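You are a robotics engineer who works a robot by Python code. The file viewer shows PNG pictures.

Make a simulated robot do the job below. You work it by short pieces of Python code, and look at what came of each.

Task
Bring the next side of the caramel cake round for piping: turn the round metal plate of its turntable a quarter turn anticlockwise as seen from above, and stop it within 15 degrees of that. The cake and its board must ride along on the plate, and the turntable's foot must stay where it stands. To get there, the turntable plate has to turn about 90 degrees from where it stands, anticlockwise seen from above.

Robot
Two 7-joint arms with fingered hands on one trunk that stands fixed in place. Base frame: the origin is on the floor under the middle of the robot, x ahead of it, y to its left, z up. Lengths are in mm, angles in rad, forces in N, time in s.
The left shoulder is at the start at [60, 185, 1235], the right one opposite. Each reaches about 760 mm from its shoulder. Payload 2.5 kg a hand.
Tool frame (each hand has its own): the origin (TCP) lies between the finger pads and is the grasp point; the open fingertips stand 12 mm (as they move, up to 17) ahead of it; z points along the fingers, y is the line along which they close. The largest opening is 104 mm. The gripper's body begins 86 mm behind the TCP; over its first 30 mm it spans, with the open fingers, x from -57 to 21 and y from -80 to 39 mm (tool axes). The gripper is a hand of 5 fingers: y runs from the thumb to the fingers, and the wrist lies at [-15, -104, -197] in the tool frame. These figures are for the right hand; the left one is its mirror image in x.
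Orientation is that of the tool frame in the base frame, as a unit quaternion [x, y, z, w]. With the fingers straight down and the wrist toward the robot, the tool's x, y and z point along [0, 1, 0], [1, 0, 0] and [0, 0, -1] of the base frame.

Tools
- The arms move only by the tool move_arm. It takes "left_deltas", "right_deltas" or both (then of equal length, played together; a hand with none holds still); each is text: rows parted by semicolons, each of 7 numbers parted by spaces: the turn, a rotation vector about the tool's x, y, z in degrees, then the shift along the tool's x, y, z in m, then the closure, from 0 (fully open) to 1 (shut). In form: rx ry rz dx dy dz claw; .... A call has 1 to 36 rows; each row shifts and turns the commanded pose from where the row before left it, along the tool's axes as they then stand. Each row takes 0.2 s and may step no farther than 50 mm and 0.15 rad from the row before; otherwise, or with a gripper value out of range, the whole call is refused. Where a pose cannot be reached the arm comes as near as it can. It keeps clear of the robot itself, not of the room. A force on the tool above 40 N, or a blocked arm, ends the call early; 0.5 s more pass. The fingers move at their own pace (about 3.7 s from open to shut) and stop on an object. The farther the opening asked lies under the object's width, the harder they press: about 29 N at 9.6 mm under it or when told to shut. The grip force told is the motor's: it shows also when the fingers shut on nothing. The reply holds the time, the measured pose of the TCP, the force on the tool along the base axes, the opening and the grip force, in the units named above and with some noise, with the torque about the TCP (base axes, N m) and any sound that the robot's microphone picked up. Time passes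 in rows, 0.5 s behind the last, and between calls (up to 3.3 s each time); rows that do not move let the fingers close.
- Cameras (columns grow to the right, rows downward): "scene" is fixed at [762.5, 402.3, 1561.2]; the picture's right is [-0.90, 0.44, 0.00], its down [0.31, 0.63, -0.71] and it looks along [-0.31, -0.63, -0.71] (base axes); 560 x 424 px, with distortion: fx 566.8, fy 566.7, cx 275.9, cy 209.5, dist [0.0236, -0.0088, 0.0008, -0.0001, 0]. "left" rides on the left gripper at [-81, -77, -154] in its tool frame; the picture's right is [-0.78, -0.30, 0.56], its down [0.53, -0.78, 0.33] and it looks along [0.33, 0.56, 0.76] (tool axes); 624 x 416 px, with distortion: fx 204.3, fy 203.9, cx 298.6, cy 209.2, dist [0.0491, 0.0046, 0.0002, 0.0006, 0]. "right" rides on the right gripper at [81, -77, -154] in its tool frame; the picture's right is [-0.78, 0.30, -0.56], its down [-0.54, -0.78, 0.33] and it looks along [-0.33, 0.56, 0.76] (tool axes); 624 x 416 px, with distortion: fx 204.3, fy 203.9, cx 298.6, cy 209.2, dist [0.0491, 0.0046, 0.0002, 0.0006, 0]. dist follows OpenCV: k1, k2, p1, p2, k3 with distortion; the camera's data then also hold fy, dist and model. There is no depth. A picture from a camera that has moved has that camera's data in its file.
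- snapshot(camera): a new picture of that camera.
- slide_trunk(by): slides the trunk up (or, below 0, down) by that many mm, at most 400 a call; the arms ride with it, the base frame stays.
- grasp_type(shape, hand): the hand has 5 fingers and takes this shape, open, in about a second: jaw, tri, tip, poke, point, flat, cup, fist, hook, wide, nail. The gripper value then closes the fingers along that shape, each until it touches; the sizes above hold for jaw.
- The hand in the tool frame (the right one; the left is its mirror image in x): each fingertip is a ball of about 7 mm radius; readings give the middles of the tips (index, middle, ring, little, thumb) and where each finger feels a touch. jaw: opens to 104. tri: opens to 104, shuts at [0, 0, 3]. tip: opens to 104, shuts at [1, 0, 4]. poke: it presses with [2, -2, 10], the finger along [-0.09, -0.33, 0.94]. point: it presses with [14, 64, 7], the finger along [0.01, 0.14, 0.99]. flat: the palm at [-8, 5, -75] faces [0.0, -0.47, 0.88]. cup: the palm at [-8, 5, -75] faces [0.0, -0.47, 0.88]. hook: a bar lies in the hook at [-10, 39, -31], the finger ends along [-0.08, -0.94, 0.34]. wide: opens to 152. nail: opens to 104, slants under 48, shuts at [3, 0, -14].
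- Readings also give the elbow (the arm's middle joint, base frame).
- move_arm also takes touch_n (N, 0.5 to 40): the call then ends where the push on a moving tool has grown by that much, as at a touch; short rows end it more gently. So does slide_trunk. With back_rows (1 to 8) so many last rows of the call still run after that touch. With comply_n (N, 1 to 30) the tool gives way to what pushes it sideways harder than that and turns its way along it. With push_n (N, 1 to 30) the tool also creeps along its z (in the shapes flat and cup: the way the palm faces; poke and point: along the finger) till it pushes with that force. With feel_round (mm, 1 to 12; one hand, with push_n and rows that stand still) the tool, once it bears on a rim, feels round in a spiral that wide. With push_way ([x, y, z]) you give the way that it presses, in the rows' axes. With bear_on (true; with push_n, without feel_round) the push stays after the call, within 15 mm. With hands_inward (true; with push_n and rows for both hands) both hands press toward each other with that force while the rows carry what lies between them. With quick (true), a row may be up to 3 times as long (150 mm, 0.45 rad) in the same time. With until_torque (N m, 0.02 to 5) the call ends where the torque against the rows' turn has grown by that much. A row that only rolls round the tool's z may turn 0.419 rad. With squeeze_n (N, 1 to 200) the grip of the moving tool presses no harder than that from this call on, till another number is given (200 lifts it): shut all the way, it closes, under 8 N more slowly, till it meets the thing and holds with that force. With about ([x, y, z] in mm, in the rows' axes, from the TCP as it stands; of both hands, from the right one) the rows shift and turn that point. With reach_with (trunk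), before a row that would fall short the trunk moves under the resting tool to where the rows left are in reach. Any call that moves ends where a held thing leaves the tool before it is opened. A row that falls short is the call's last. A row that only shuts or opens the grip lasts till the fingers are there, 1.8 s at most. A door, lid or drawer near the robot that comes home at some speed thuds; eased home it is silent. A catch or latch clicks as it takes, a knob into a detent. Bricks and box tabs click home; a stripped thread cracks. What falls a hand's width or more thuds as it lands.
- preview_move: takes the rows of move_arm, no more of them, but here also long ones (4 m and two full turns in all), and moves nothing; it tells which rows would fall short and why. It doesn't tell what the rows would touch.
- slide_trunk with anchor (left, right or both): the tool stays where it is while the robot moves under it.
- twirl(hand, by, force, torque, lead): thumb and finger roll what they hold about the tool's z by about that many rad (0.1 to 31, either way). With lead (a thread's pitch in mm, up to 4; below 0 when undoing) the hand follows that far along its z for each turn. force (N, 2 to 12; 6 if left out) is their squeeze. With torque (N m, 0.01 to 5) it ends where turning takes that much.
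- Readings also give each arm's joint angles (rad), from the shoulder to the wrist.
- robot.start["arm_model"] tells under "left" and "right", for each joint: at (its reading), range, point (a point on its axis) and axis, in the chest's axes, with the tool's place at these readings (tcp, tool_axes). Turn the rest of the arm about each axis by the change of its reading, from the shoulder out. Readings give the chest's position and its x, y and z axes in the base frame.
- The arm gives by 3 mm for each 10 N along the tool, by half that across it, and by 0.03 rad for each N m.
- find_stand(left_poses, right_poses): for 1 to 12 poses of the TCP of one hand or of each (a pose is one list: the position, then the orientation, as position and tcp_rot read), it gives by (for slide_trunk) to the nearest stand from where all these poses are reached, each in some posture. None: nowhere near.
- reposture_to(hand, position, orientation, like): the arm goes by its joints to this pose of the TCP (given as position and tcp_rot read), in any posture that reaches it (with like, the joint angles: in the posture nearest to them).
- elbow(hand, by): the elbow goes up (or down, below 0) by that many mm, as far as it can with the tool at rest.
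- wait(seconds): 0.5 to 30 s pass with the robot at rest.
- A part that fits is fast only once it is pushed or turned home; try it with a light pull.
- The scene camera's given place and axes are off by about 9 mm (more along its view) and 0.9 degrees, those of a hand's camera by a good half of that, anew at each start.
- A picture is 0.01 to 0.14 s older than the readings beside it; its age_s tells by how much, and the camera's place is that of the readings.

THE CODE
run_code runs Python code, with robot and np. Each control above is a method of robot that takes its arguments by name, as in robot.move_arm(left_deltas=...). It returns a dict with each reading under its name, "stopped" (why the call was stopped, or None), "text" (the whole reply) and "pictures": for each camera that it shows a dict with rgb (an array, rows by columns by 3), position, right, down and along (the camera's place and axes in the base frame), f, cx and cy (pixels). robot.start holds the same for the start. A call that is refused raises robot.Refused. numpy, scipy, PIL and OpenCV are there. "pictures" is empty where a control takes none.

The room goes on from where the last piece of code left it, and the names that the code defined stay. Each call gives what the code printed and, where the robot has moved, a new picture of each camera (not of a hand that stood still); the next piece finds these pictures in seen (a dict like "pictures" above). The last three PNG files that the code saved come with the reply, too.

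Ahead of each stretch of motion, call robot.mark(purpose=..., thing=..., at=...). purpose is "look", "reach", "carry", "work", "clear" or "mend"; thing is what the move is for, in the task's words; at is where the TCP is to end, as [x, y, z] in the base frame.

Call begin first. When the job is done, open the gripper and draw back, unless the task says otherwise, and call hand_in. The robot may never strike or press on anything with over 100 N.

Request:
begin()

```text
The code runs in /workdir/runs/start0.
time: 0.0
left_position: [431.8, 125.5, 1142.0]
left_tcp_rot: [0.708, 0.706, -0.001, 0.0]
left_force: [0.0, 0.1, -0.3]
left_ft_torque: [-0.04, -0.03, -0.02]
left_grip_width: 103.5
left_grasp_force: 0.1
left_shape: jaw
left_fingertips: [[-5.0, 57.7, 2.8], [10.5, 59.4, 4.1], [28.2, 59.5, -0.1], [43.3, 56.7, -19.2], [0.0, -59.1, 1.9]]
left_joint angles: [1.457, 0.789, -1.009, 2.136, 1.121, -1.81, 1.141]
left_elbow: [260.0, 365.0, 1223.4]
right_position: [448.1, -285.5, 1064.3]
right_tcp_rot: [0.707, 0.707, -0.001, 0.0]
right_force: [-0.1, 0.2, -1.0]
right_ft_torque: [-0.03, -0.02, 0.03]
right_grip_width: 103.9
right_grasp_force: 0.1
right_shape: jaw
right_fingertips: [[6.4, 58.0, 3.2], [-10.7, 58.9, 3.7], [-27.8, 58.4, 0.5], [-43.5, 57.2, -18.9], [1.1, -59.1, 1.9]]
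right_joint angles: [-0.384, 2.087, 0.218, 2.061, 1.377, -0.688, 0.915]
right_elbow: [129.3, -415.8, 1356.2]
trunk travel left (down, up): [-630.0, 310.0]
chest position: [-0.5, 0.3, 1236.3]
chest axes: [[1.0, -0.0002, 0.0], [0.0002, 1.0, 0.0], [0.0, 0.0, 1.0]]
at 0 s; pictures: scene, right, left
```

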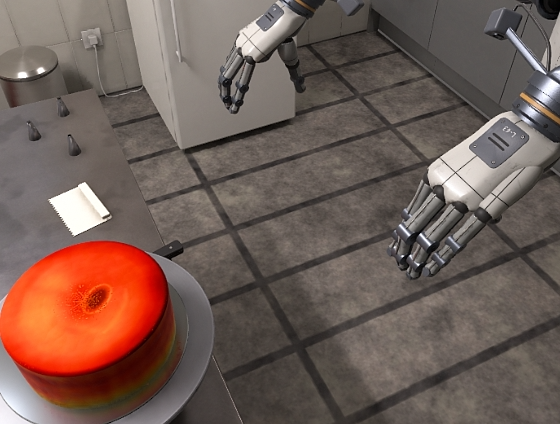

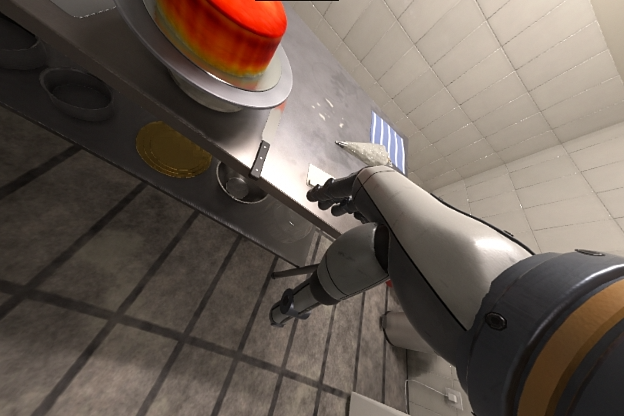

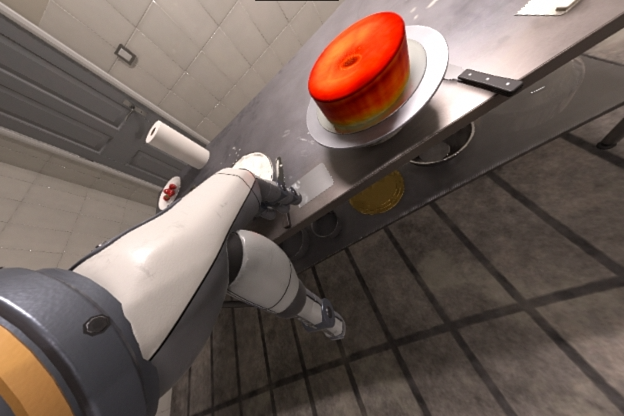

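```python
from PIL import Image
import cv2, json
st=robot.start
print(st.keys())
P0=st['pictures']
for k,v in P0.items():
    print(k,{a:b for a,b in v.items() if a!='rgb'})
    im=Image.fromarray(v['rgb']); im.resize((im.width*2,im.height*2),Image.LANCZOS).save(f'{k}0.png')
print(st['arm_model'])
```

```text
dict_keys(['stopped', 'text', 'time', 'left_position', 'left_tcp_rot', 'left_force', 'left_ft_torque', 'left_grip_width', 'left_grasp_force', 'left_shape', 'left_fingertips', 'left_joint angles', 'left_elbow', 'right_position', 'right_tcp_rot', 'right_force', 'right_ft_torque', 'right_grip_width', 'right_grasp_force', 'right_shape', 'right_fingertips', 'right_joint angles', 'right_elbow', 'trunk travel left (down, up)', 'chest position', 'chest axes', 'pictures', 'arm_model'])
scene {'position': array([ 762.5,  402.3, 1561.2]), 'right': array([-0.8961,  0.4439,  0.    ]), 'down': array([ 0.3144,  0.6346, -0.706 ]), 'along': array([-0.3134, -0.6327, -0.7082]), 'f': 566.8, 'cx': 275.9, 'cy': 209.5, 'fy': 566.7, 'dist': array([ 0.0236, -0.0088,  0.0008, -0.0001,  0.    ]), 'model': 'radial', 'age_s': 0.073}
right {'position': array([ 369.9, -204.7, 1218.4]), 'right': array([ 0.2986, -0.7768,  0.5544]), 'down': array([-0.7754, -0.5362, -0.3335]), 'along': array([ 0.5563, -0.3303, -0.7625]), 'f': 204.3, 'cx': 298.6, 'cy': 209.2, 'fy': 203.9, 'dist': array([0.0491, 0.0046, 0.0002, 0.0006, 0.    ]), 'model': 'radial', 'age_s': 0.023}
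left {'position': array([ 354.1,   44.1, 1294.9]), 'right': array([-0.2981, -0.7768, -0.5547]), 'down': array([-0.7763,  0.5354, -0.3326]), 'along': array([ 0.5554,  0.3315, -0.7626]), 'f': 204.3, 'cx': 298.6, 'cy': 209.2, 'fy': 203.9, 'dist': array([0.0491, 0.0046, 0.0002, 0.0006, 0.    ]), 'model': 'radial', 'age_s': 0.029}
{'left': {'at': [1.45683, 0.78889, -1.00845, 2.13558, 1.1205, -1.80921, 1.14127], 'range': [[-1.15192, 2.96706], [-0.40143, 2.56563], [-2.56563, 2.56563], [0.03491, 2.51327], [-2.86234, 2.86234], [-2.00713, 2.00713], [-3.00197, 3.00197]], 'point': [[60.0, 126.2, 0.0], [60.0, 185.0, 0.0], [116.7, 242.5, -6.5], [262.2, 364.6, -12.4], [296.0, 296.8, 27.2], [327.9, 140.6, 103.7], [360.9, 140.5, 59.7]], 'axis': [[0.0, -1.0, 0.0], [0.1137, 0.0, 0.9935], [-0.7001, -0.7095, 0.0801], [0.2796, -0.3757, -0.8836], [-0.1803, 0.8834, -0.4326], [-0.7273, -0.4158, -0.546], [-0.6009, 0.0015, 0.7993]], 'slides': [False, False, False, False, False, False, False], 'tcp': [432.1, 125.3, -93.7], 'tool_axes': [[0.0014, 1.0, -0.0008], [1.0, -0.0014, -0.0011], [-0.0011, -0.0008, -1.0]]}, 'right': {'at': [-0.3831, 2.08776, 0.21782, 2.06088, 1.37672, -0.68714, 0.91438], 'range': [[-1.15192, 2.96706], [-0.40143, 2.56563], [-2.56563, 2.56563], [0.03491, 2.51327], [-2.86234, 2.86234], [-2.00713, 2.00713], [-3.00197, 3.00197]], 'point': [[60.0, -126.2, 0.0], [60.0, -185.0, 0.0], [75.0, -255.4, 37.1], [129.4, -417.6, 119.9], [206.2, -390.0, 94.3], [343.1, -301.0, 26.4], [376.2, -301.0, -17.6]], 'axis': [[0.0, -1.0, 0.0], [-0.9275, 0.0, 0.3738], [0.1848, -0.8693, 0.4584], [0.1169, 0.4826, 0.868], [0.774, 0.5034, -0.3841], [0.6332, -0.6102, 0.4762], [0.6017, 0.0011, -0.7987]], 'slides': [False, False, False, False, False, False, False], 'tcp': [447.5, -285.8, -170.9], 'tool_axes': [[-0.0007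, 1.0, 0.0008], [1.0, 0.0007, -0.0001], [-0.0001, 0.0008, -1.0]]}}
at 0 s; pictures: scene0.png, right0.png, left0.png
```

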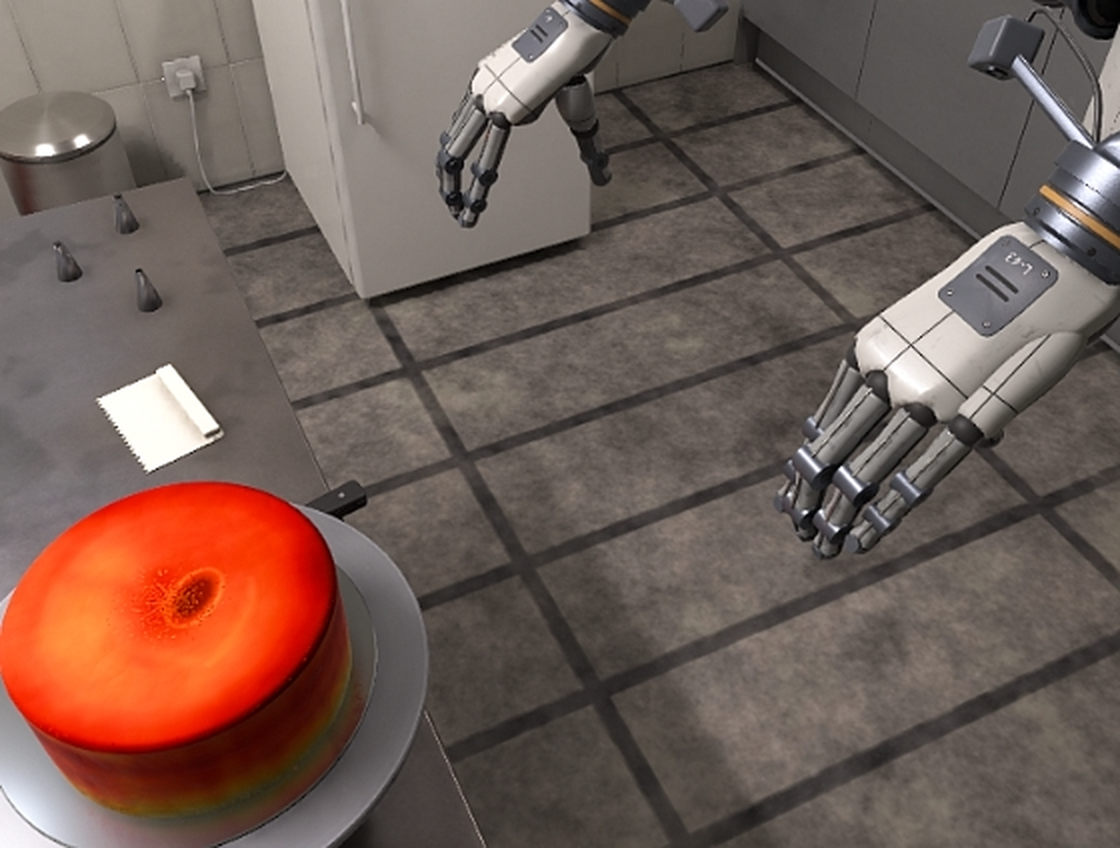

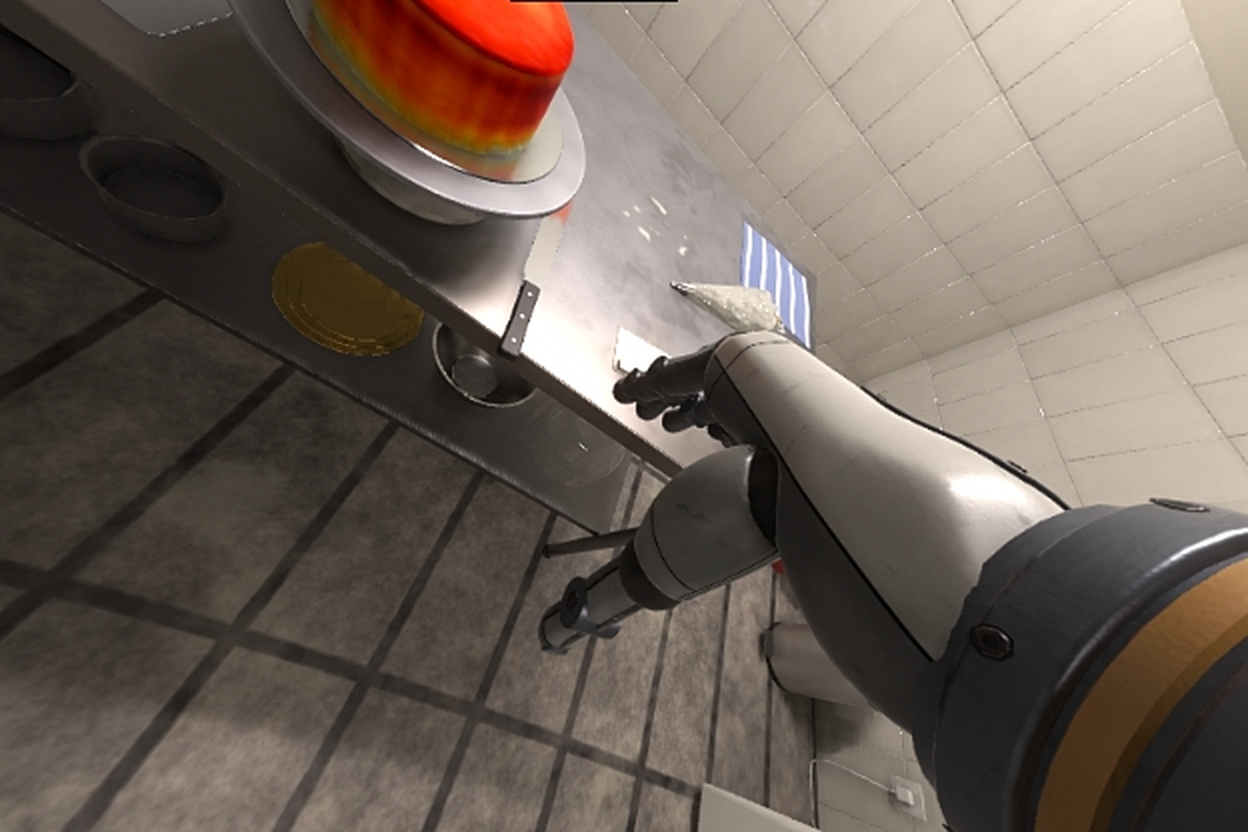

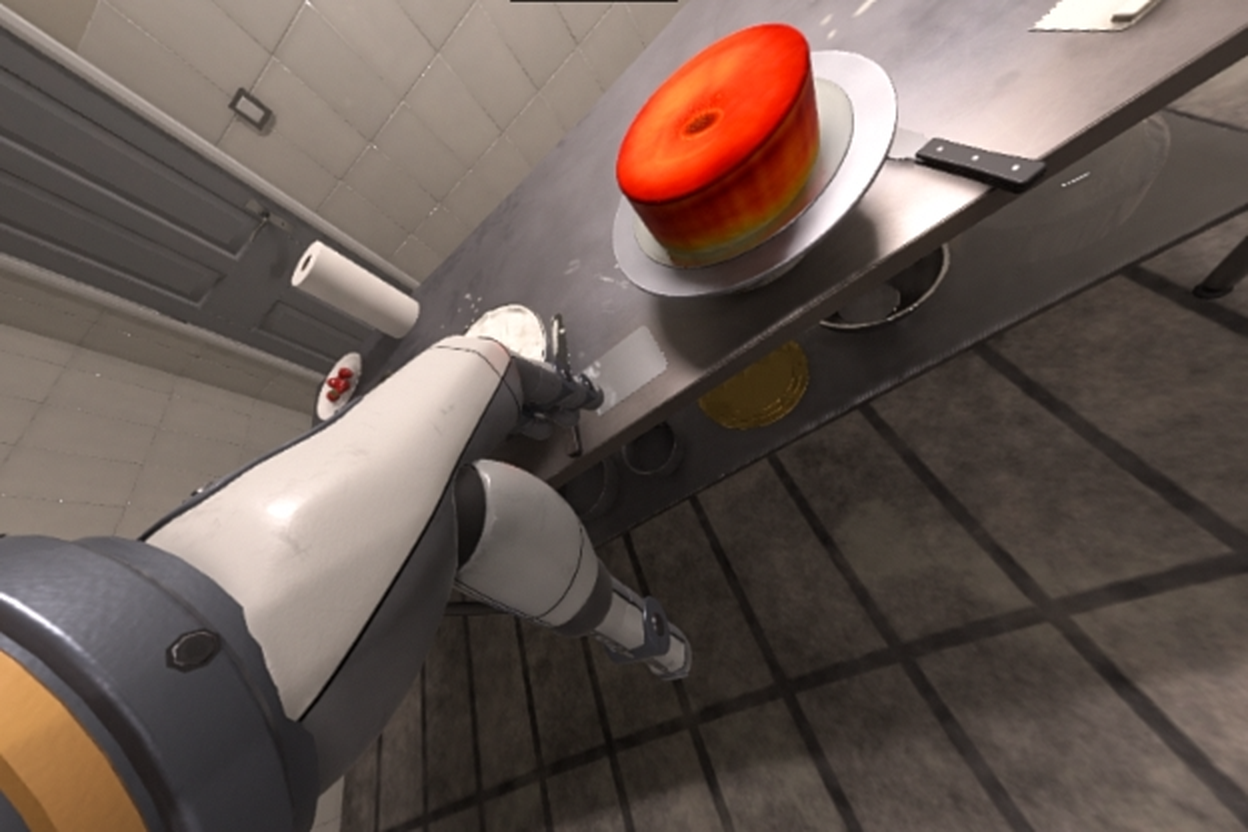

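```python
def K(c): return np.array([[c['f'],0,c['cx']],[0,c['fy'],c['cy']],[0,0,1.]])
def Rm(c): return np.array([c['right'],c['down'],c['along']])
def proj(c,X):
    X=np.atleast_2d(np.array(X,float)); Y=(X-c['position'])@Rm(c).T
    p,_=cv2.projectPoints(Y.reshape(-1,1,3),np.zeros(3),np.zeros(3),K(c),np.array(c['dist'],float))
    return p.reshape(-1,2)
def ray(c,uv):
    uv=np.array(uv,float).reshape(-1,1,2)
    n=cv2.undistortPoints(uv,K(c),np.array(c['dist'],float)).reshape(-1,2)
    d=np.c_[n,np.ones(len(n))]@Rm(c)
    return d/np.linalg.norm(d,axis=1)[:,None]
def onz(c,uv,z):
    d=ray(c,uv); t=(z-c['position'][2])/d[:,2]
    return c['position']+d*t[:,None]
def tri(obs):
    A=np.zeros((3,3));b=np.zeros(3)
    for c,uv in obs:
        d=ray(c,uv)[0];M=np.eye(3)-np.outer(d,d);A+=M;b+=M@c['position']
    X=np.linalg.solve(A,b)
    return X,[np.round(proj(c,X)[0]-uv,1) for c,uv in obs]
from PIL import ImageDraw
def crop(c,box,s,name,pts=None,grid=20,gamma=1.0):
    a=c['rgb']
    if gamma!=1: a=(255*(a/255.)**gamma).astype(np.uint8)
    im=Image.fromarray(a).crop(box); im=im.resize((im.width*s,im.height*s),Image.BICUBIC)
    d=ImageDraw.Draw(im)
    if grid:
        for x in range((box[0]//grid+1)*grid,box[2],grid):
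            X=(x-box[0]+.5)*s; d.line([X,0,X,8],fill=(0,255,0)); d.text((X+2,8),str(x),fill=(0,255,0))
        for y in range((box[1]//grid+1)*grid,box[3],grid):
            Y=(y-box[1]+.5)*s; d.line([0,Y,8,Y],fill=(0,255,0)); d.text((10,Y-5),str(y),fill=(0,255,0))
    if pts is not None:
        for col,pp in pts:
            for u,v in pp:
                X=(u-box[0]+.5)*s;Y=(v-box[1]+.5)*s
                d.ellipse([X-1.5,Y-1.5,X+1.5,Y+1.5],fill=col)
    im.save(name)
crop(P0['scene'],(0,220,260,424),5,'a.png')
crop(P0['left'],(290,0,540,170),5,'b.png')
crop(P0['right'],(100,0,320,190),5,'c.png')
```

```text
at 0 s; pictures: a.png, b.png, c.png
```

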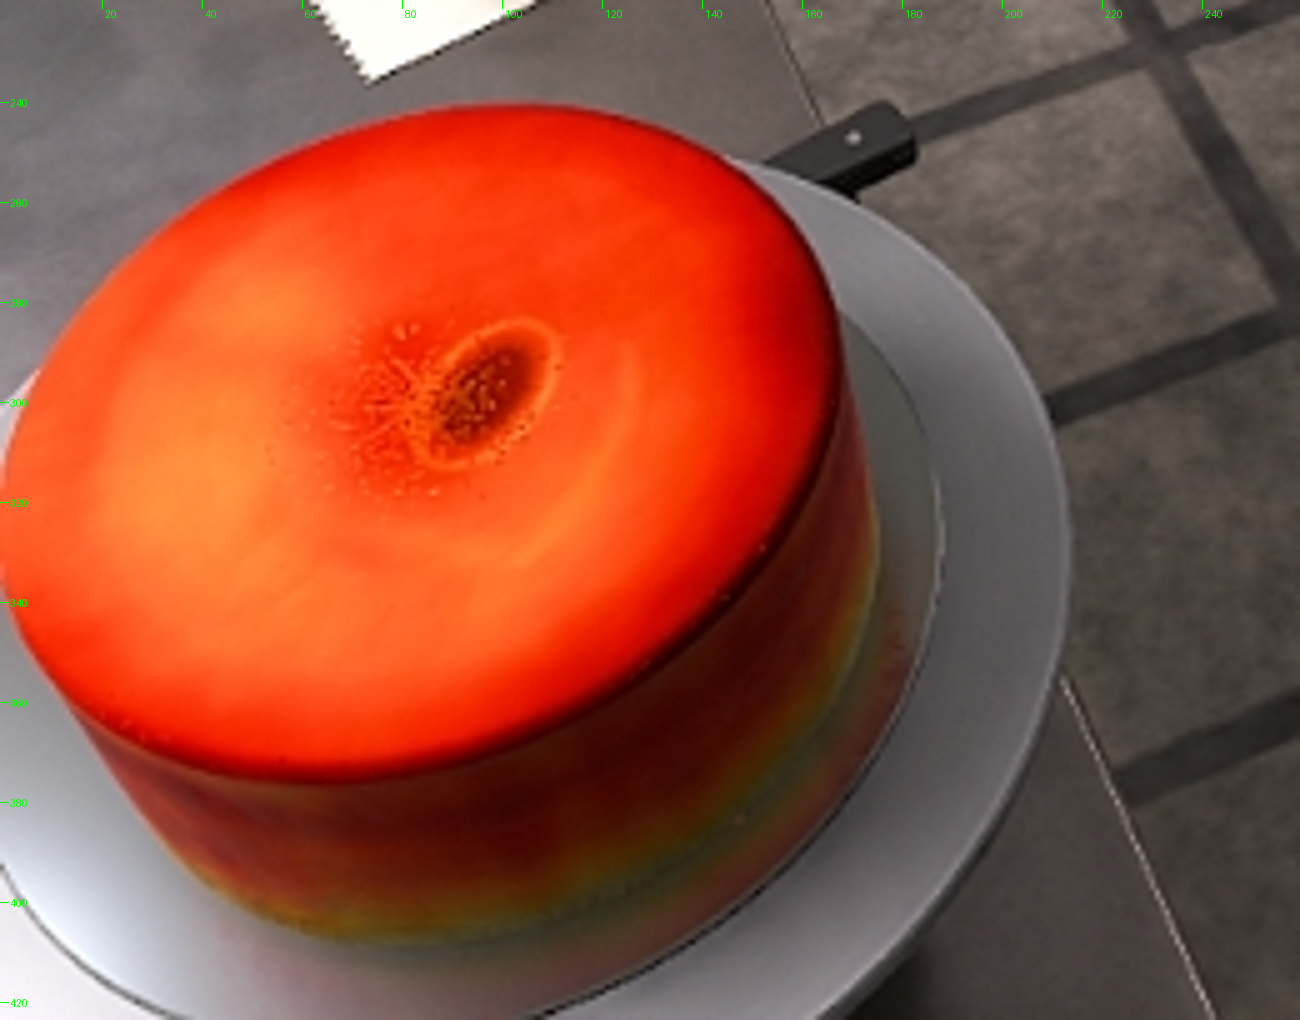

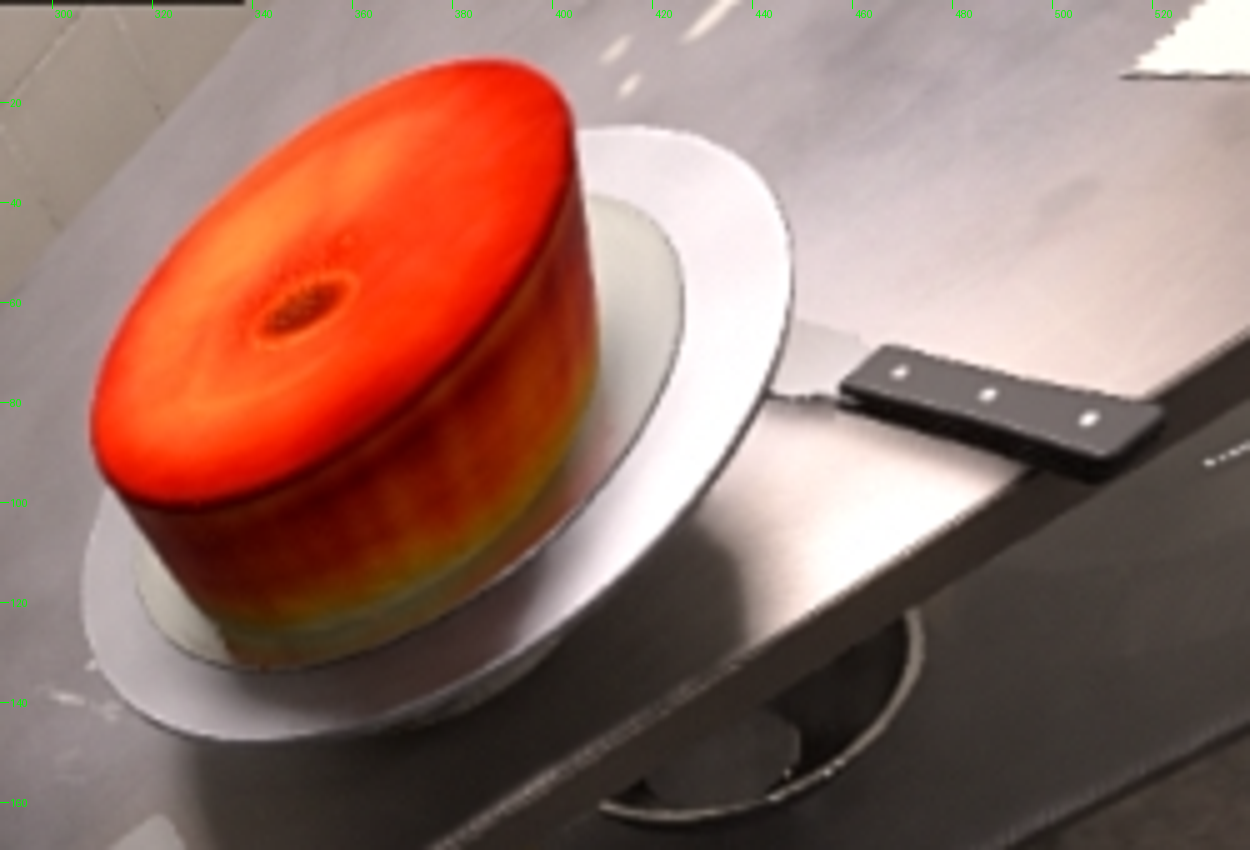

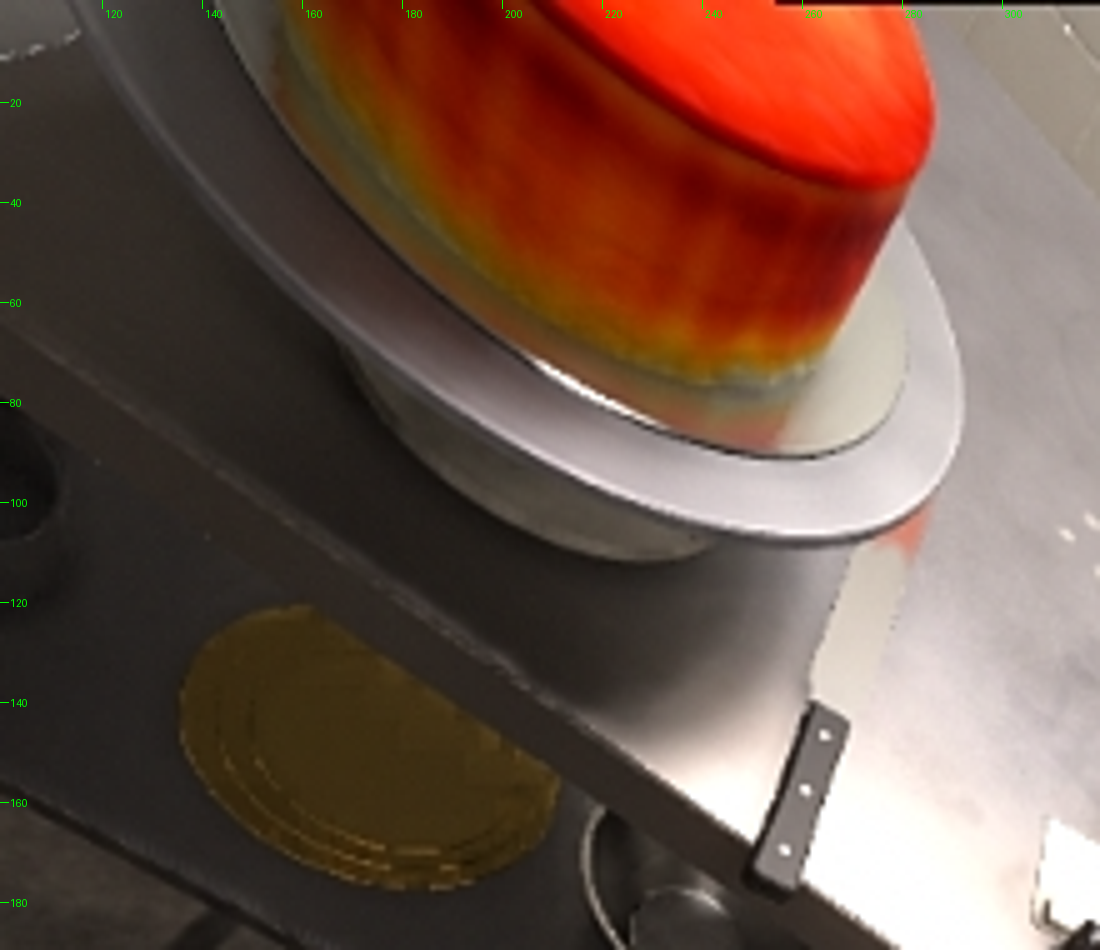

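```python
from scipy.optimize import least_squares
from scipy.spatial.transform import Rotation as Rot
def cv(box,s,p): return np.array(p,float)/s-.5+np.array(box[:2])
bs,bl,br=(0,220),(290,0),(100,0)
plate={'scene':cv(bs,5,[(760,166),(850,199),(930,254),(1000,338),(1050,435),(1068,540),(1057,655),(1020,760),(955,868),(880,955),(820,1010),(15,397)]),
'left':cv(bl,5,[(600,128),(660,128),(730,150),(775,200),(792,270),(783,345),(750,420),(695,500),(620,575),(520,651),(420,702),(330,731),(230,738),(150,716),(100,668),(82,600),(92,530)]),
'right':cv(br,5,[(925,260),(955,340),(962,410),(940,480),(880,524),(800,536),(700,523),(600,491),(500,439),(400,371),(300,287),(200,181),(130,92)])}
board={'scene':cv(bs,5,[(860,330),(910,405),(938,490),(941,560),(915,665),(850,790),(750,895),(650,967),(560,1010),(150,1013),(60,952),(10,885)]),
'left':cv(bl,5,[(600,194),(655,218),(683,290),(668,380),(620,463),(540,545),(450,608),(350,654),(260,669),(180,649),(138,595)]),
'right':cv(br,5,[(906,345),(895,410),(850,447),(780,458),(700,443),(600,405),(500,340),(400,260),(310,160),(240,55)])}
top={'scene':cv(bs,5,[(520,103),(640,120),(740,168),(810,250),(838,350),(815,470),(740,590),(620,690),(480,757),(330,783),(170,762),(60,680),(2,560),(40,370),(150,240),(300,150),(420,113)]),
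'left':cv(bl,5,[(490,58),(550,80),(572,140),(545,230),(470,330),(370,425),(270,490),(180,508),(110,480),(92,410),(125,310),(200,210),(300,125),(400,75)])}
riv=[{'left':cv(bl,5,(1089,418)),'right':cv(br,5,(785,850)),'scene':cv(bs,5,(853,138))},
{'left':cv(bl,5,(988,394)),'right':cv(br,5,(805,790))},
{'left':cv(bl,5,(899,372)),'right':cv(br,5,(825,735))},
{'left':cv(bl,5,(303,309)),'scene':cv(bs,5,(487,393))},
{'left':cv(bl,5,(1125,76)),'scene':cv(bs,5,(368,84)),'right':cv(br,5,(1050,818))}]
for r in riv: print(tri([(P0[k],v) for k,v in r.items()]))
def cres(c,uv,cx,cy,z,r):
    X=onz(c,uv,z); d=X[:,:2]-[cx,cy]; n=np.linalg.norm(d,axis=1)
    a=np.arctan2(d[:,1],d[:,0])
    Q=lambda a:proj(c,np.c_[cx+r*np.cos(a),cy+r*np.sin(a),np.full(len(a),z)])
    q=Q(a);t=Q(a+1e-3)-q;t/=np.linalg.norm(t,axis=1)[:,None]
    e=uv-q
    return e[:,0]*t[:,1]-e[:,1]*t[:,0]
for nm,D in [('plate',plate),('board',board),('top',top)]:
    s=least_squares(lambda p:np.concatenate([cres(P0[k],v,*p) for k,v in D.items()]),[750,0,1000,150])
    print(nm,s.x,np.std(s.fun))
def adj(c,p):
    c=dict(c);R=Rot.from_rotvec(p[3:]).as_matrix()
    c['position']=c['position']+p[:3]
    for k in('right','down','along'):c[k]=R@c[k]
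    return c
def full(p):
    C={k:adj(P0[k],p[i*6:i*6+6]) for i,k in enumerate(['scene','left','right'])}
    r=[p[0:3]/6,p[3:6]/.009,p[6:9]/3,p[9:12]/.005,p[12:15]/3,p[15:18]/.005]
    for j,D in enumerate([plate,board,top]):
        r+=[cres(C[k],v,*p[18+4*j:22+4*j])/(.5 if j<2 else 1.2) for k,v in D.items()]
    for j,o in enumerate(riv):
        r+=[(proj(C[k],p[30+3*j:33+3*j])[0]-v)/.6 for k,v in o.items()]
    return np.concatenate(r)
p0=np.r_[np.zeros(18),750,0,1000,150,750,0,1000,120,750,0,1100,100,np.concatenate([tri([(P0[k],v) for k,v in r.items()])[0] for r in riv])]
s=least_squares(full,p0,x_scale='jac');np.set_printoptions(suppress=True,precision=3,linewidth=150)
print(s.x[:18].reshape(3,6),s.x[18:30].reshape(3,4),s.x[30:].reshape(-1,3),np.std(s.fun))
print(np.sqrt(np.diag(np.linalg.inv(s.jac.T@s.jac)))[18:30])
S0=s.x
```

```text
(array([ 645.19778795, -234.38956498,  859.2908039 ]), [array([-7.4,  1.6]), array([-1.9,  3.3]), array([-1.7, -4.5])])
(array([ 666.34101176, -225.51803196,  878.28609577]), [array([-0.7, -2.8]), array([-1.8,  1.7])])
(array([ 701.11539764, -220.46242913,  876.343132  ]), [array([-0.6, -2.7]), array([-1.7,  1.6])])
(array([ 775.32493378,  -49.24942719, 1019.83724059]), [array([-0.8,  3. ]), array([-2.2, -3.3])])
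(array([ 782.61264562, -345.23910464,  844.17878203]), [array([-6.2,  2. ]), array([-1.3, -4.5]), array([-1.8,  2.5])])
plate [796.0292026  -53.70841083 944.05261183 151.97836945] 3.2577626719448207
board [795.43178909 -53.01440073 951.138374   120.95830382] 2.8911363311081457
top [ 788.16140886  -49.09751053 1019.42111108   95.31193741] 2.5846088401483476
[[-12.852 -15.391  24.283   0.018   0.005   0.011]
 [ 11.519   6.253  -5.096  -0.027   0.02    0.002]
 [ -8.249  -2.459  -1.02   -0.007   0.011   0.001]] [[ 779.862  -58.6    947.028  147.002]
 [ 784.271  -58.887  949.509  118.002]
 [ 775.541  -22.47  1078.355   89.313]] [[ 635.648 -238.297  865.211]
 [ 669.203 -231.963  866.311]
 [ 704.571 -226.679  863.814]
 [ 763.446  -51.325 1028.179]
 [ 775.333 -350.632  845.307]] 6.098913552418209
[4.178 2.508 3.985 1.354 4.105 2.523 3.944 1.059 3.913 2.481 3.017 0.842]
at 0 s; pictures: none, as the robot has not moved
```

```python
p0[18:30]=[796,-54,944,152,795,-53,950,121,788,-49,1019,95]
s=least_squares(full,p0,x_scale='jac',jac='3-point')
print(s.status,s.nfev)
print(s.x[:18].reshape(3,6),s.x[18:30].reshape(3,4),s.x[30:].reshape(-1,3),np.std(s.fun))
print(np.round(s.fun,1))
S0=s.x
```

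```text
2 5
[[-7.292 -3.473  8.123 -0.001 -0.004  0.008]
 [ 6.481  2.754 -1.928 -0.001 -0.002  0.001]
 [-4.658 -1.886 -0.102 -0.001  0.007 -0.001]] [[ 792.373  -55.853  945.21   149.659]
 [ 793.368  -56.328  948.967  118.466]
 [ 785.602  -49.12  1028.751   93.801]] [[ 645.119 -236.468  860.854]
 [ 680.226 -230.531  860.487]
 [ 716.41  -225.251  858.505]
 [ 772.427  -47.225 1028.993]
 [ 784.549 -348.294  843.583]] 0.6365015788828638
[-1.2 -0.6  1.4 -0.2 -0.4  0.9  2.2  0.9 -0.6 -0.3 -0.5  0.3 -1.6 -0.6 -0.  -0.3  1.3 -0.2 -0.5 -1.1 -0.   2.   0.6  0.1 -0.3 -0.   0.4  0.7  0.5
 -0.3 -0.2 -0.3 -0.3  0.9  0.6 -0.9 -1.1 -1.2 -0.3 -0.4 -0.  -0.1  0.2 -0.3 -0.8 -0.8 -0.6 -0.3 -0.2  0.4  0.7  1.3  1.2  0.3 -1.1 -1.  -0.6 -0.2
  0.4 -0.3 -0.8  0.1 -0.5 -0.5  1.   0.1  0.2 -0.8 -1.1 -0.8 -0.1  1.3  0.7 -0.8  0.7 -0.5 -0.5  0.5  1.1  0.5  0.2  0.   0.1  0.8 -0.5 -0.3 -0.4
  0.  -0.9  0.5  0.1  1.   1.  -0.4 -0.3 -0.3 -0.  -0.1  0.1  0.   0.1 -0.4 -0.5 -1.1  0.5  0.4 -0.1 -0.2 -0.1 -0.3  0.4  0.1 -0.2  0.1  1.2  0.8
 -0.5  0.   0.8  1.   0.3  0.  -0.1  0.3 -0.2  0.5 -0.3  0.2 -0.5 -0.7  0.   0.1  0.1 -0.1  0.1  0.1  0.1 -0.1 -0.   0.1 -0.  -0.   0.2 -0.1 -0.2
 -0.  -0.6 -0.1]
at 0 s; pictures: none, as the robot has not moved
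```

```python
C0={k:adj(P0[k],S0[i*6:i*6+6]) for i,k in enumerate(['scene','left','right'])}
print('edge',onz(C0['scene'],cv(bs,5,[(1065,682),(1212,1015),(770,10)]),843),onz(C0['left'],cv(bl,5,[(1020,475),(740,660),(1240,335)]),843))
f=onz(C0['right'],cv(br,5,[(350,370),(420,460),(520,530),(630,561),(700,550)]),843);print('foot r',np.linalg.norm(f[:,:2]-S0[18:20],axis=1))
f=onz(C0['scene'],cv(bs,5,[(878,560),(850,660),(770,780),(650,875),(500,935),(350,945),(220,900)]),949);print('cake r',np.linalg.norm(f[:,:2]-S0[18:20],axis=1))
def Rtool(head,tilt):
    R0=np.array([[0,1,0],[1,0,0],[0,0,-1.]]).T
    return Rot.from_euler('z',head,degrees=True)*Rot.from_euler('y',-tilt,degrees=True)*Rot.from_matrix(R0)
print(Rtool(0,35).as_matrix())
ball=np.array([2,-2,10.])-7*np.array([-.09,-.33,.94])
cen=np.array([792.4,-55.9]);zp=945.
def pose(az,head,tilt=35,r=136,h=0):
    R=Rtool(head,tilt);a=np.radians(az)
    b=np.r_[cen+r*np.array([np.cos(a),np.sin(a)]),zp+7+h]
    return b-R.apply(ball),R
def rows(p0,R0,poses,cl=0):
    out=[]
    for p,R in poses:
        rv=(R0.inv()*R).as_rotvec(degrees=True);d=R0.inv().apply(p-p0)/1000
        out.append(' '.join(f'{x:.4f}' for x in rv)+' '+' '.join(f'{x:.6f}' for x in d)+f' {cl}')
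        p0,R0=p,R
    return '; '.join(out)
pr=np.array(st['right_position']);Rr=Rot.from_quat(st['right_tcp_rot'])
path=[pose(150+90*t,-22+50*t) for t in np.linspace(0,1,7)]
print(robot.preview_move(right_deltas=rows(pr,Rr,path))['text'])
print(robot.find_stand(right_poses=[list(p)+list(R.as_quat()) for p,R in path])['text'])
print(robot.preview_move(right_deltas=rows(pr,Rr,[(p+[0,0,80],R) for p,R in path]))['text'])
crop(P0['scene'],(200,0,340,130),7,'a.png')
crop(P0['scene'],(370,150,520,300),6,'b.png')
```

```text
edge [[ 653.221  -26.351  843.   ]
 [ 654.229   82.051  843.   ]
 [ 649.474 -321.836  843.   ]] [[ 652.722 -224.203  843.   ]
 [ 651.53  -123.338  843.   ]
 [ 651.757 -287.039  843.   ]]
foot r [82.045 80.154 79.395 78.593 79.972]
cake r [101.71  100.58   99.346  97.82   96.232  94.491  91.811]
[[ 0.     0.819  0.574]
 [ 1.     0.     0.   ]
 [ 0.     0.574 -0.819]]
right hand would fall short: row 1, 2, 3, 4, 5, 6, 7 (row 1: joint 1, 2 at its end (1 is at the shoulder); short by 210.0 mm and 0.401 rad; the last pose is in reach with the trunk moved by -50.0 mm; with reach_with the robot looks for a place from which the rows are in reach)
right fingertips at the last pose, as now bent (base frame): [[764.0, -149.0, 986.0], [773.0, -163.0, 986.0], [779.0, -179.0, 989.0], [775.0, -198.0, 1004.0], [682.0, -199.0, 920.0]]
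by: None
right hand would fall short: row 1, 2, 3, 4, 5, 6, 7 (row 1: joint 1, 2 at its end (1 is at the shoulder); short by 188.0 mm and 0.349 rad; another posture of the arm reaches the last pose; with reach_with the robot looks for a place from which the rows are in reach)
right fingertips at the last pose, as now bent (base frame): [[764.0, -149.0, 1066.0], [773.0, -163.0, 1066.0], [779.0, -179.0, 1069.0], [775.0, -198.0, 1084.0], [682.0, -199.0, 1000.0]]
at 0 s; pictures: scene, a.png, b.png
```

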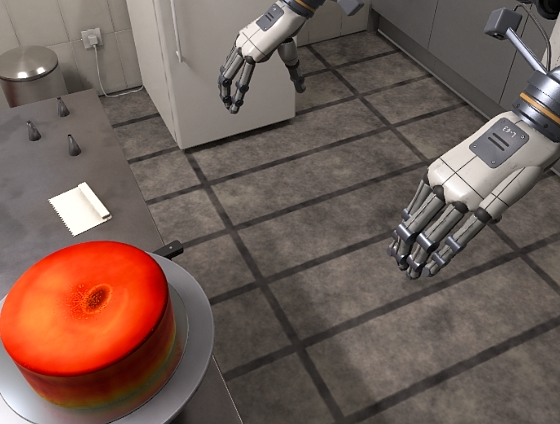

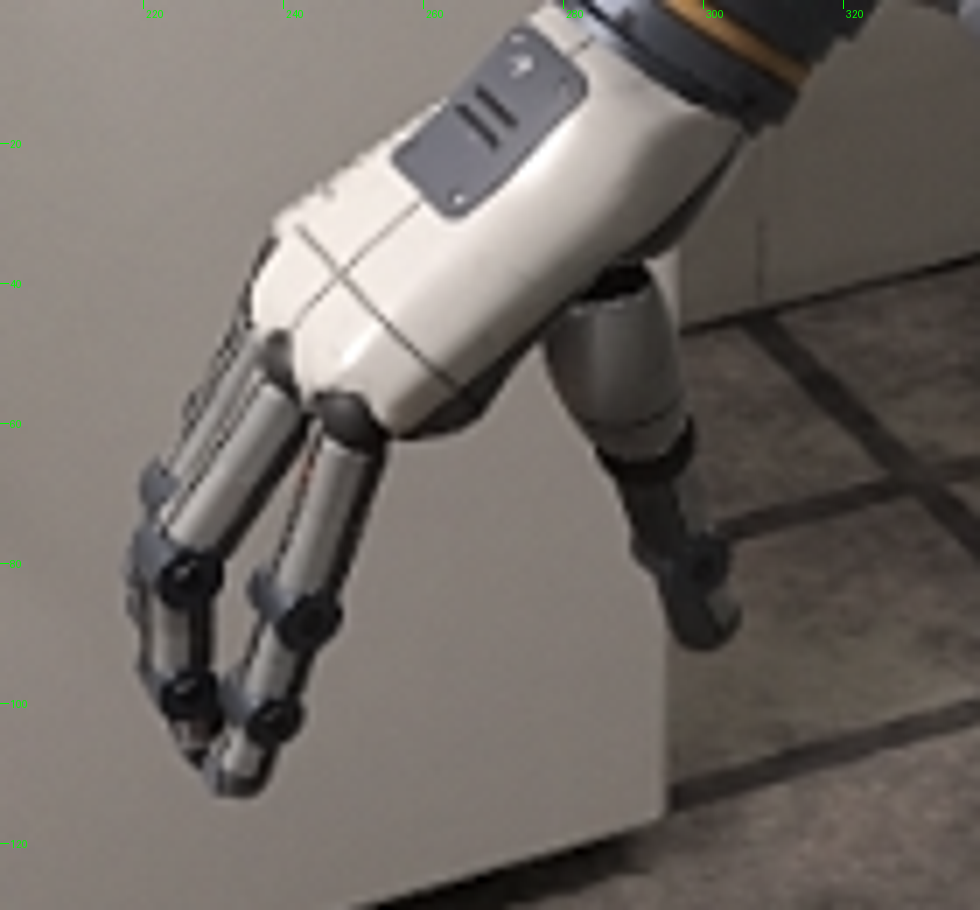

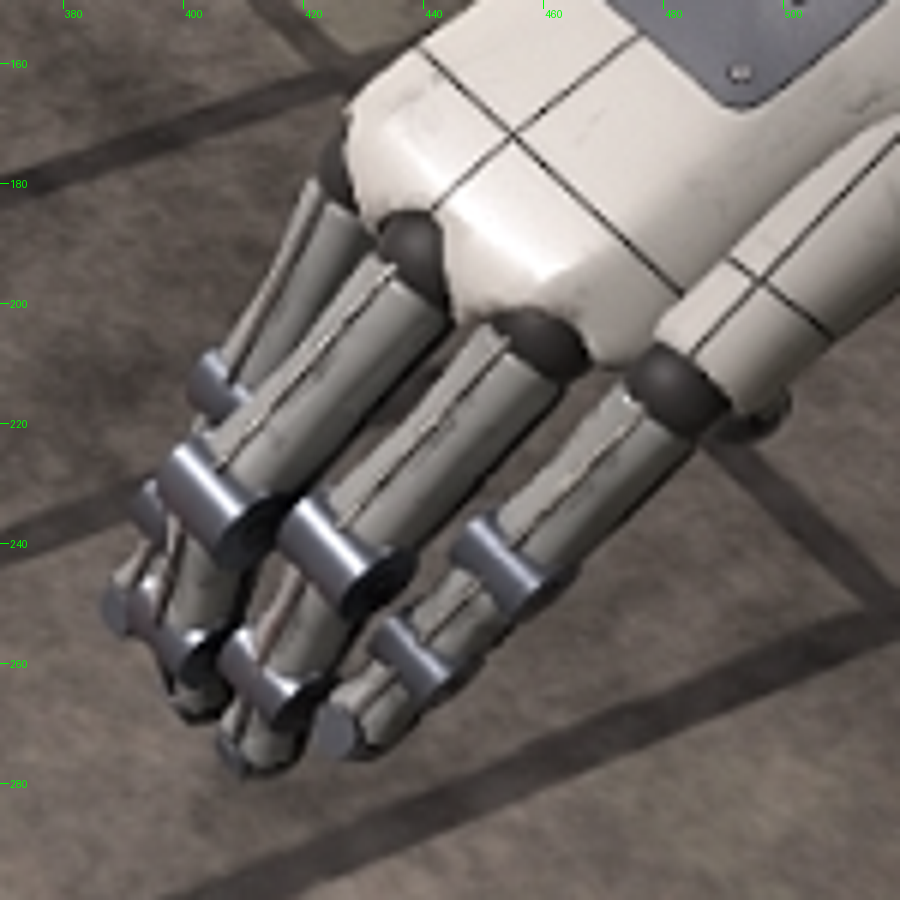

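```python
AM=st['arm_model'];chest=np.array(st['chest position'])
def fk(h,q,ch=chest):
    m=AM[h];R=np.eye(3);t=np.zeros(3);pts=[]
    for i in range(7):
        a=np.array(m['axis'][i]);p=np.array(m['point'][i]);pts.append(R@p+t+ch)
        Ri=Rot.from_rotvec(a/np.linalg.norm(a)*(q[i]-m['at'][i])).as_matrix()
        t=R@(p-Ri@p)+t;R=R@Ri
    return R@np.array(m['tcp'])+t+ch,R@np.array(m['tool_axes']).T,np.array(pts)
for q4 in [0.035,.2,.4,.6,.8,1,1.3,1.6,2]:
    q=np.array(AM['right']['at']);q[3]=q4;_,_,pt=fk('right',q);print(q4,np.linalg.norm(pt[5]-pt[1]).round())
def ik(h,p,R,q0,ch=chest,w=.5):
    lo,hi=np.array(AM[h]['range']).T
    def f(q):
        a,B,_=fk(h,q,ch);return np.r_[a-p,300*Rot.from_matrix(B@R.as_matrix().T).as_rotvec(),w*(q-q0)]
    s=least_squares(f,np.clip(q0,lo+.051,hi-.051),bounds=(lo+.05,hi-.05))
    return s.x,np.linalg.norm(s.fun[:6])
for dz in [0,-80,-160]:
    q=np.array([1.,.6,-.6,1,.5,-.3,.5])
    for p,R in path:
        q,e=ik('right',p,R,q,chest+[0,0,dz]);print(dz,q,round(e,1),fk('right',q,chest+[0,0,dz])[2][3].round())
for h in ['left','right']:
    R=Rot.from_quat(st[h+'_tcp_rot']);T=R.apply(st[h+'_fingertips'])+st[h+'_position']
    print(h,proj(P0['scene'],T),proj(C0['scene'],T))
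```

```text
0.035 531.0
0.2 531.0
0.4 527.0
0.6 518.0
0.8 504.0
1 484.0
1.3 446.0
1.6 398.0
2 320.0
0 [ 1.071 -0.305 -1.179  0.453 -0.439 -1.08   1.643] 0.0 [ 284.  -86. 1122.]
0 [ 0.956  0.05  -1.197  1.025 -0.37  -1.12   1.492] 0.0 [ 285. -180. 1086.]
0 [ 0.926  0.282 -1.203  1.249 -0.29  -0.975  1.424] 0.0 [ 275. -242. 1083.]
0 [ 0.94   0.459 -1.218  1.307 -0.197 -0.736  1.377] 0.0 [ 266. -287. 1094.]
0 [ 1.005  0.565 -1.279  1.212 -0.088 -0.426  1.332] 0.0 [ 264. -313. 1113.]
0 [ 1.139  0.564 -1.451  0.941 -0.016 -0.046  1.37 ] 0.0 [ 277. -312. 1139.]
0 [ 1.219  0.257 -1.529  0.151 -0.049  0.563  1.417] 4.6 [ 310. -234. 1145.]
-80 [ 1.106 -0.204 -1.028  0.801 -0.408 -1.27   1.379] 0.0 [ 297. -113. 1049.]
-80 [ 0.999  0.065 -1.025  1.217 -0.311 -1.247  1.24 ] 0.0 [ 293. -185. 1019.]
-80 [ 0.953  0.284 -1.004  1.421 -0.172 -1.106  1.142] 0.0 [ 281. -244. 1012.]
-80 [ 0.954  0.467 -0.995  1.475  0.011 -0.881  1.04 ] 0.0 [ 269. -291. 1021.]
-80 [ 1.026  0.603 -1.06   1.386  0.27  -0.595  0.887] 0.0 [ 263. -323. 1044.]
-80 [ 1.308  0.67  -1.486  1.145  0.735 -0.205  0.712] 0.0 [ 276. -337. 1100.]
-80 [ 1.543  0.466 -2.137  0.646  0.516  0.368  1.392] 0.0 [ 308. -291. 1139.]
-160 [ 1.235 -0.19  -0.968  0.906 -0.307 -1.386  1.224] 0.0 [ 311. -118. 1001.]
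-160 [ 1.127  0.055 -0.947  1.293 -0.201 -1.369  1.087] 0.0 [ 309. -183.  971.]
-160 [ 1.069  0.261 -0.9    1.491 -0.043 -1.243  0.97 ] 0.0 [ 298. -239.  960.]
-160 [ 1.048  0.437 -0.855  1.545  0.169 -1.043  0.833] 0.0 [ 284. -285.  962.]
-160 [ 1.078  0.566 -0.852  1.457  0.461 -0.799  0.614] 0.0 [ 274. -317.  976.]
-160 [ 1.147  0.6   -0.86   1.224  0.931 -0.602  0.14 ] 0.0 [ 276. -325.  993.]
-160 [ 1.219  0.435 -0.622  0.773  1.4   -0.701 -0.656] 0.0 [ 300. -288. 1005.]
left [[396.358 242.998]
 [403.886 255.181]
 [415.426 265.181]
 [431.536 262.406]
 [492.211 208.736]] [[395.88  253.342]
 [403.296 265.721]
 [414.685 276.034]
 [430.589 273.776]
 [492.376 218.818]]
right [[228.26  104.778]
 [223.412  99.449]
 [219.342  92.008]
 [215.302  76.06 ]
 [294.624  83.447]] [[230.075 111.309]
 [225.295 105.903]
 [221.288  98.409]
 [217.291  82.522]
 [296.511  89.785]]
at 0 s; pictures: none, as the robot has not moved
```

```python
TL=Rot.from_quat(st['left_tcp_rot']).apply(st['left_fingertips'])+st['left_position']
TR=Rot.from_quat(st['right_tcp_rot']).apply(st['right_fingertips'])+st['right_position']
known=[(TR[0],(233.8,109.3)),(TR[4],(300.2,87.6)),(TL[4],(494.5,216.5)),(TL[3],(429,269.5)),(TL[2],(412.8,272)),(TL[1],(403,263))]
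def full2(p):
    c=adj(P0['scene'],p[:6])
    return np.r_[full(p),np.concatenate([(proj(c,X)[0]-uv)/1.5 for X,uv in known])]
s=least_squares(full2,S0,x_scale='jac',jac='3-point');S1=s.x
print(s.x[:18].reshape(3,6),s.x[18:30].reshape(3,4),s.x[30:].reshape(-1,3),np.std(s.fun),s.fun[-12:])
cen=S1[18:20].copy();zp=S1[20]
for (a0,h0,h1,tl) in [(155,0,15,30),(155,0,0,30),(152,-3,10,30),(155,0,15,35),(152,0,10,25)]:
    path=[pose(a0,h0,tl,h=30)]+[pose(a0+90*t,h0+(h1-h0)*t,tl) for t in np.linspace(0,1,7)]
    print((a0,h0,h1,tl),robot.preview_move(right_deltas=rows(pr,Rr,path))['text'])
    print(robot.find_stand(right_poses=[list(p)+list(R.as_quat()) for p,R in path])['text'])
```

```text
[[-7.616  2.413  9.831 -0.001 -0.006  0.016]
 [ 6.805  4.226 -2.983 -0.001 -0.002  0.004]
 [-3.914 -2.243 -1.3   -0.002  0.008 -0.   ]] [[ 797.982  -54.157  939.969  151.402]
 [ 798.762  -54.663  943.888  119.753]
 [ 790.654  -47.286 1024.742   94.761]] [[ 650.291 -237.883  853.739]
 [ 685.117 -231.303  853.941]
 [ 721.804 -225.908  851.859]
 [ 777.305  -45.421 1025.023]
 [ 792.502 -351.403  835.445]] 0.6565308194810033 [-0.583 -0.103 -0.691  0.23  -1.336 -0.093  0.722  0.522  1.097  0.388  0.184 -0.417]
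(155, 0, 15, 30) right hand would fall short: row 1, 2, 3, 4, 5, 6, 7, 8 (row 1: joint 1, 2 at its end (1 is at the shoulder); short by 172.0 mm and 0.227 rad; another posture of the arm reaches the last pose; with reach_with the robot looks for a place from which the rows are in reach)
right fingertips at the last pose, as now bent (base frame): [[787.0, -161.0, 977.0], [793.0, -177.0, 977.0], [795.0, -194.0, 980.0], [788.0, -212.0, 995.0], [690.0, -193.0, 919.0]]
by: None
(155, 0, 0, 30) right hand would fall short: row 1, 2, 3, 4, 5, 6, 7, 8 (row 1: joint 1, 2 at its end (1 is at the shoulder); short by 172.0 mm and 0.227 rad; another posture of the arm reaches the last pose; with reach_with the robot looks for a place from which the rows are in reach)
right fingertips at the last pose, as now bent (base frame): [[790.0, -174.0, 977.0], [791.0, -191.0, 977.0], [789.0, -208.0, 980.0], [778.0, -223.0, 995.0], [688.0, -180.0, 919.0]]
by: -200.0
(152, -3, 10, 30) right hand would fall short: row 1, 2, 3, 4, 5, 6, 7, 8 (row 1: joint 1, 2 at its end (1 is at the shoulder); short by 182.0 mm and 0.244 rad; another posture of the arm reaches the last pose; with reach_with the robot looks for a place from which the rows are in reach)
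right fingertips at the last pose, as now bent (base frame): [[782.0, -162.0, 977.0], [786.0, -179.0, 977.0], [787.0, -196.0, 980.0], [779.0, -212.0, 995.0], [683.0, -186.0, 919.0]]
by: -200.0
(155, 0, 15, 35) right hand would fall short: row 1, 2, 3, 4, 5, 6, 7, 8 (row 1: joint 1, 2 at its end (1 is at the shoulder); short by 173.0 mm and 0.279 rad; another posture of the arm reaches the last pose; with reach_with the robot looks for a place from which the rows are in reach)
right fingertips at the last pose, as now bent (base frame): [[784.0, -162.0, 981.0], [790.0, -178.0, 981.0], [792.0, -195.0, 984.0], [784.0, -213.0, 999.0], [693.0, -193.0, 915.0]]
by: -200.0
(152, 0, 10, 25) right hand would fall short: row 1, 2, 3, 4, 5, 6, 7, 8 (row 1: joint 1, 2 at its end (1 is at the shoulder); short by 180.0 mm and 0.192 rad; another posture of the arm reaches the last pose; with reach_with the robot looks for a place from which the rows are in reach)
right fingertips at the last pose, as now bent (base frame): [[784.0, -162.0, 972.0], [789.0, -178.0, 972.0], [790.0, -195.0, 976.0], [783.0, -212.0, 992.0], [681.0, -186.0, 924.0]]
by: -100.0
at 0 s; pictures: scene
```

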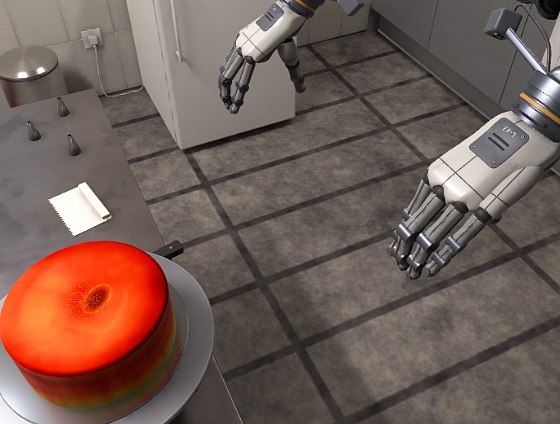

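```python
def poseL(az,head,tilt=35,r=136,h=0):
    R=Rtool(head,tilt);a=np.radians(az)
    b=np.r_[cen+r*np.array([np.cos(a),np.sin(a)]),zp+7+h]
    return b-R.apply(ball*[-1,1,1]),R
pl=np.array(st['left_position']);Rl=Rot.from_quat(st['left_tcp_rot'])
for az,hd in [(145,0),(150,0),(155,0),(160,0),(150,10),(235,5),(240,5),(245,5),(250,5)]:
    p,R=pose(az,hd,32);print('R',az,hd,p,robot.find_stand(right_poses=[list(p)+list(R.as_quat())])['text'])
for a0,h0,h1,tl,dz in [(118,-20,-10,35,0),(118,-20,-10,35,-120),(118,-20,-10,40,-200),(120,-20,-15,45,-200)]:
    path=[poseL(a0,h0,tl,h=30)]+[poseL(a0+90*t,h0+(h1-h0)*t,tl) for t in np.linspace(0,1,7)]
    print((a0,h0,h1,tl,dz),robot.preview_move(left_deltas=rows(pl,Rl,[(p-[0,0,dz],R) for p,R in path]))['text'].split('\n')[0])
```

```text
R 145 0 [684.502  21.219 949.705] by: -200.0
R 150 0 [678.127  11.213 949.705] by: -200.0
R 155 0 [672.649   0.689 949.705] by: -200.0
R 160 0 [668.108 -10.272 949.705] by: -200.0
R 150 10 [678.615  10.893 949.705] by: -200.0
R 235 5 [ 718.137 -168.363  949.705] by: -200.0
R 240 5 [ 728.144 -174.737  949.705] by: -200.0
R 245 5 [ 738.668 -180.216  949.705] by: -200.0
R 250 5 [ 749.629 -184.756  949.705] by: -200.0
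(118, -20, -10, 35, 0) every row is in reach
(118, -20, -10, 35, -120) every row is in reach
(118, -20, -10, 40, -200) every row is in reach
(120, -20, -15, 45, -200) every row is in reach
at 0 s; pictures: scene
```

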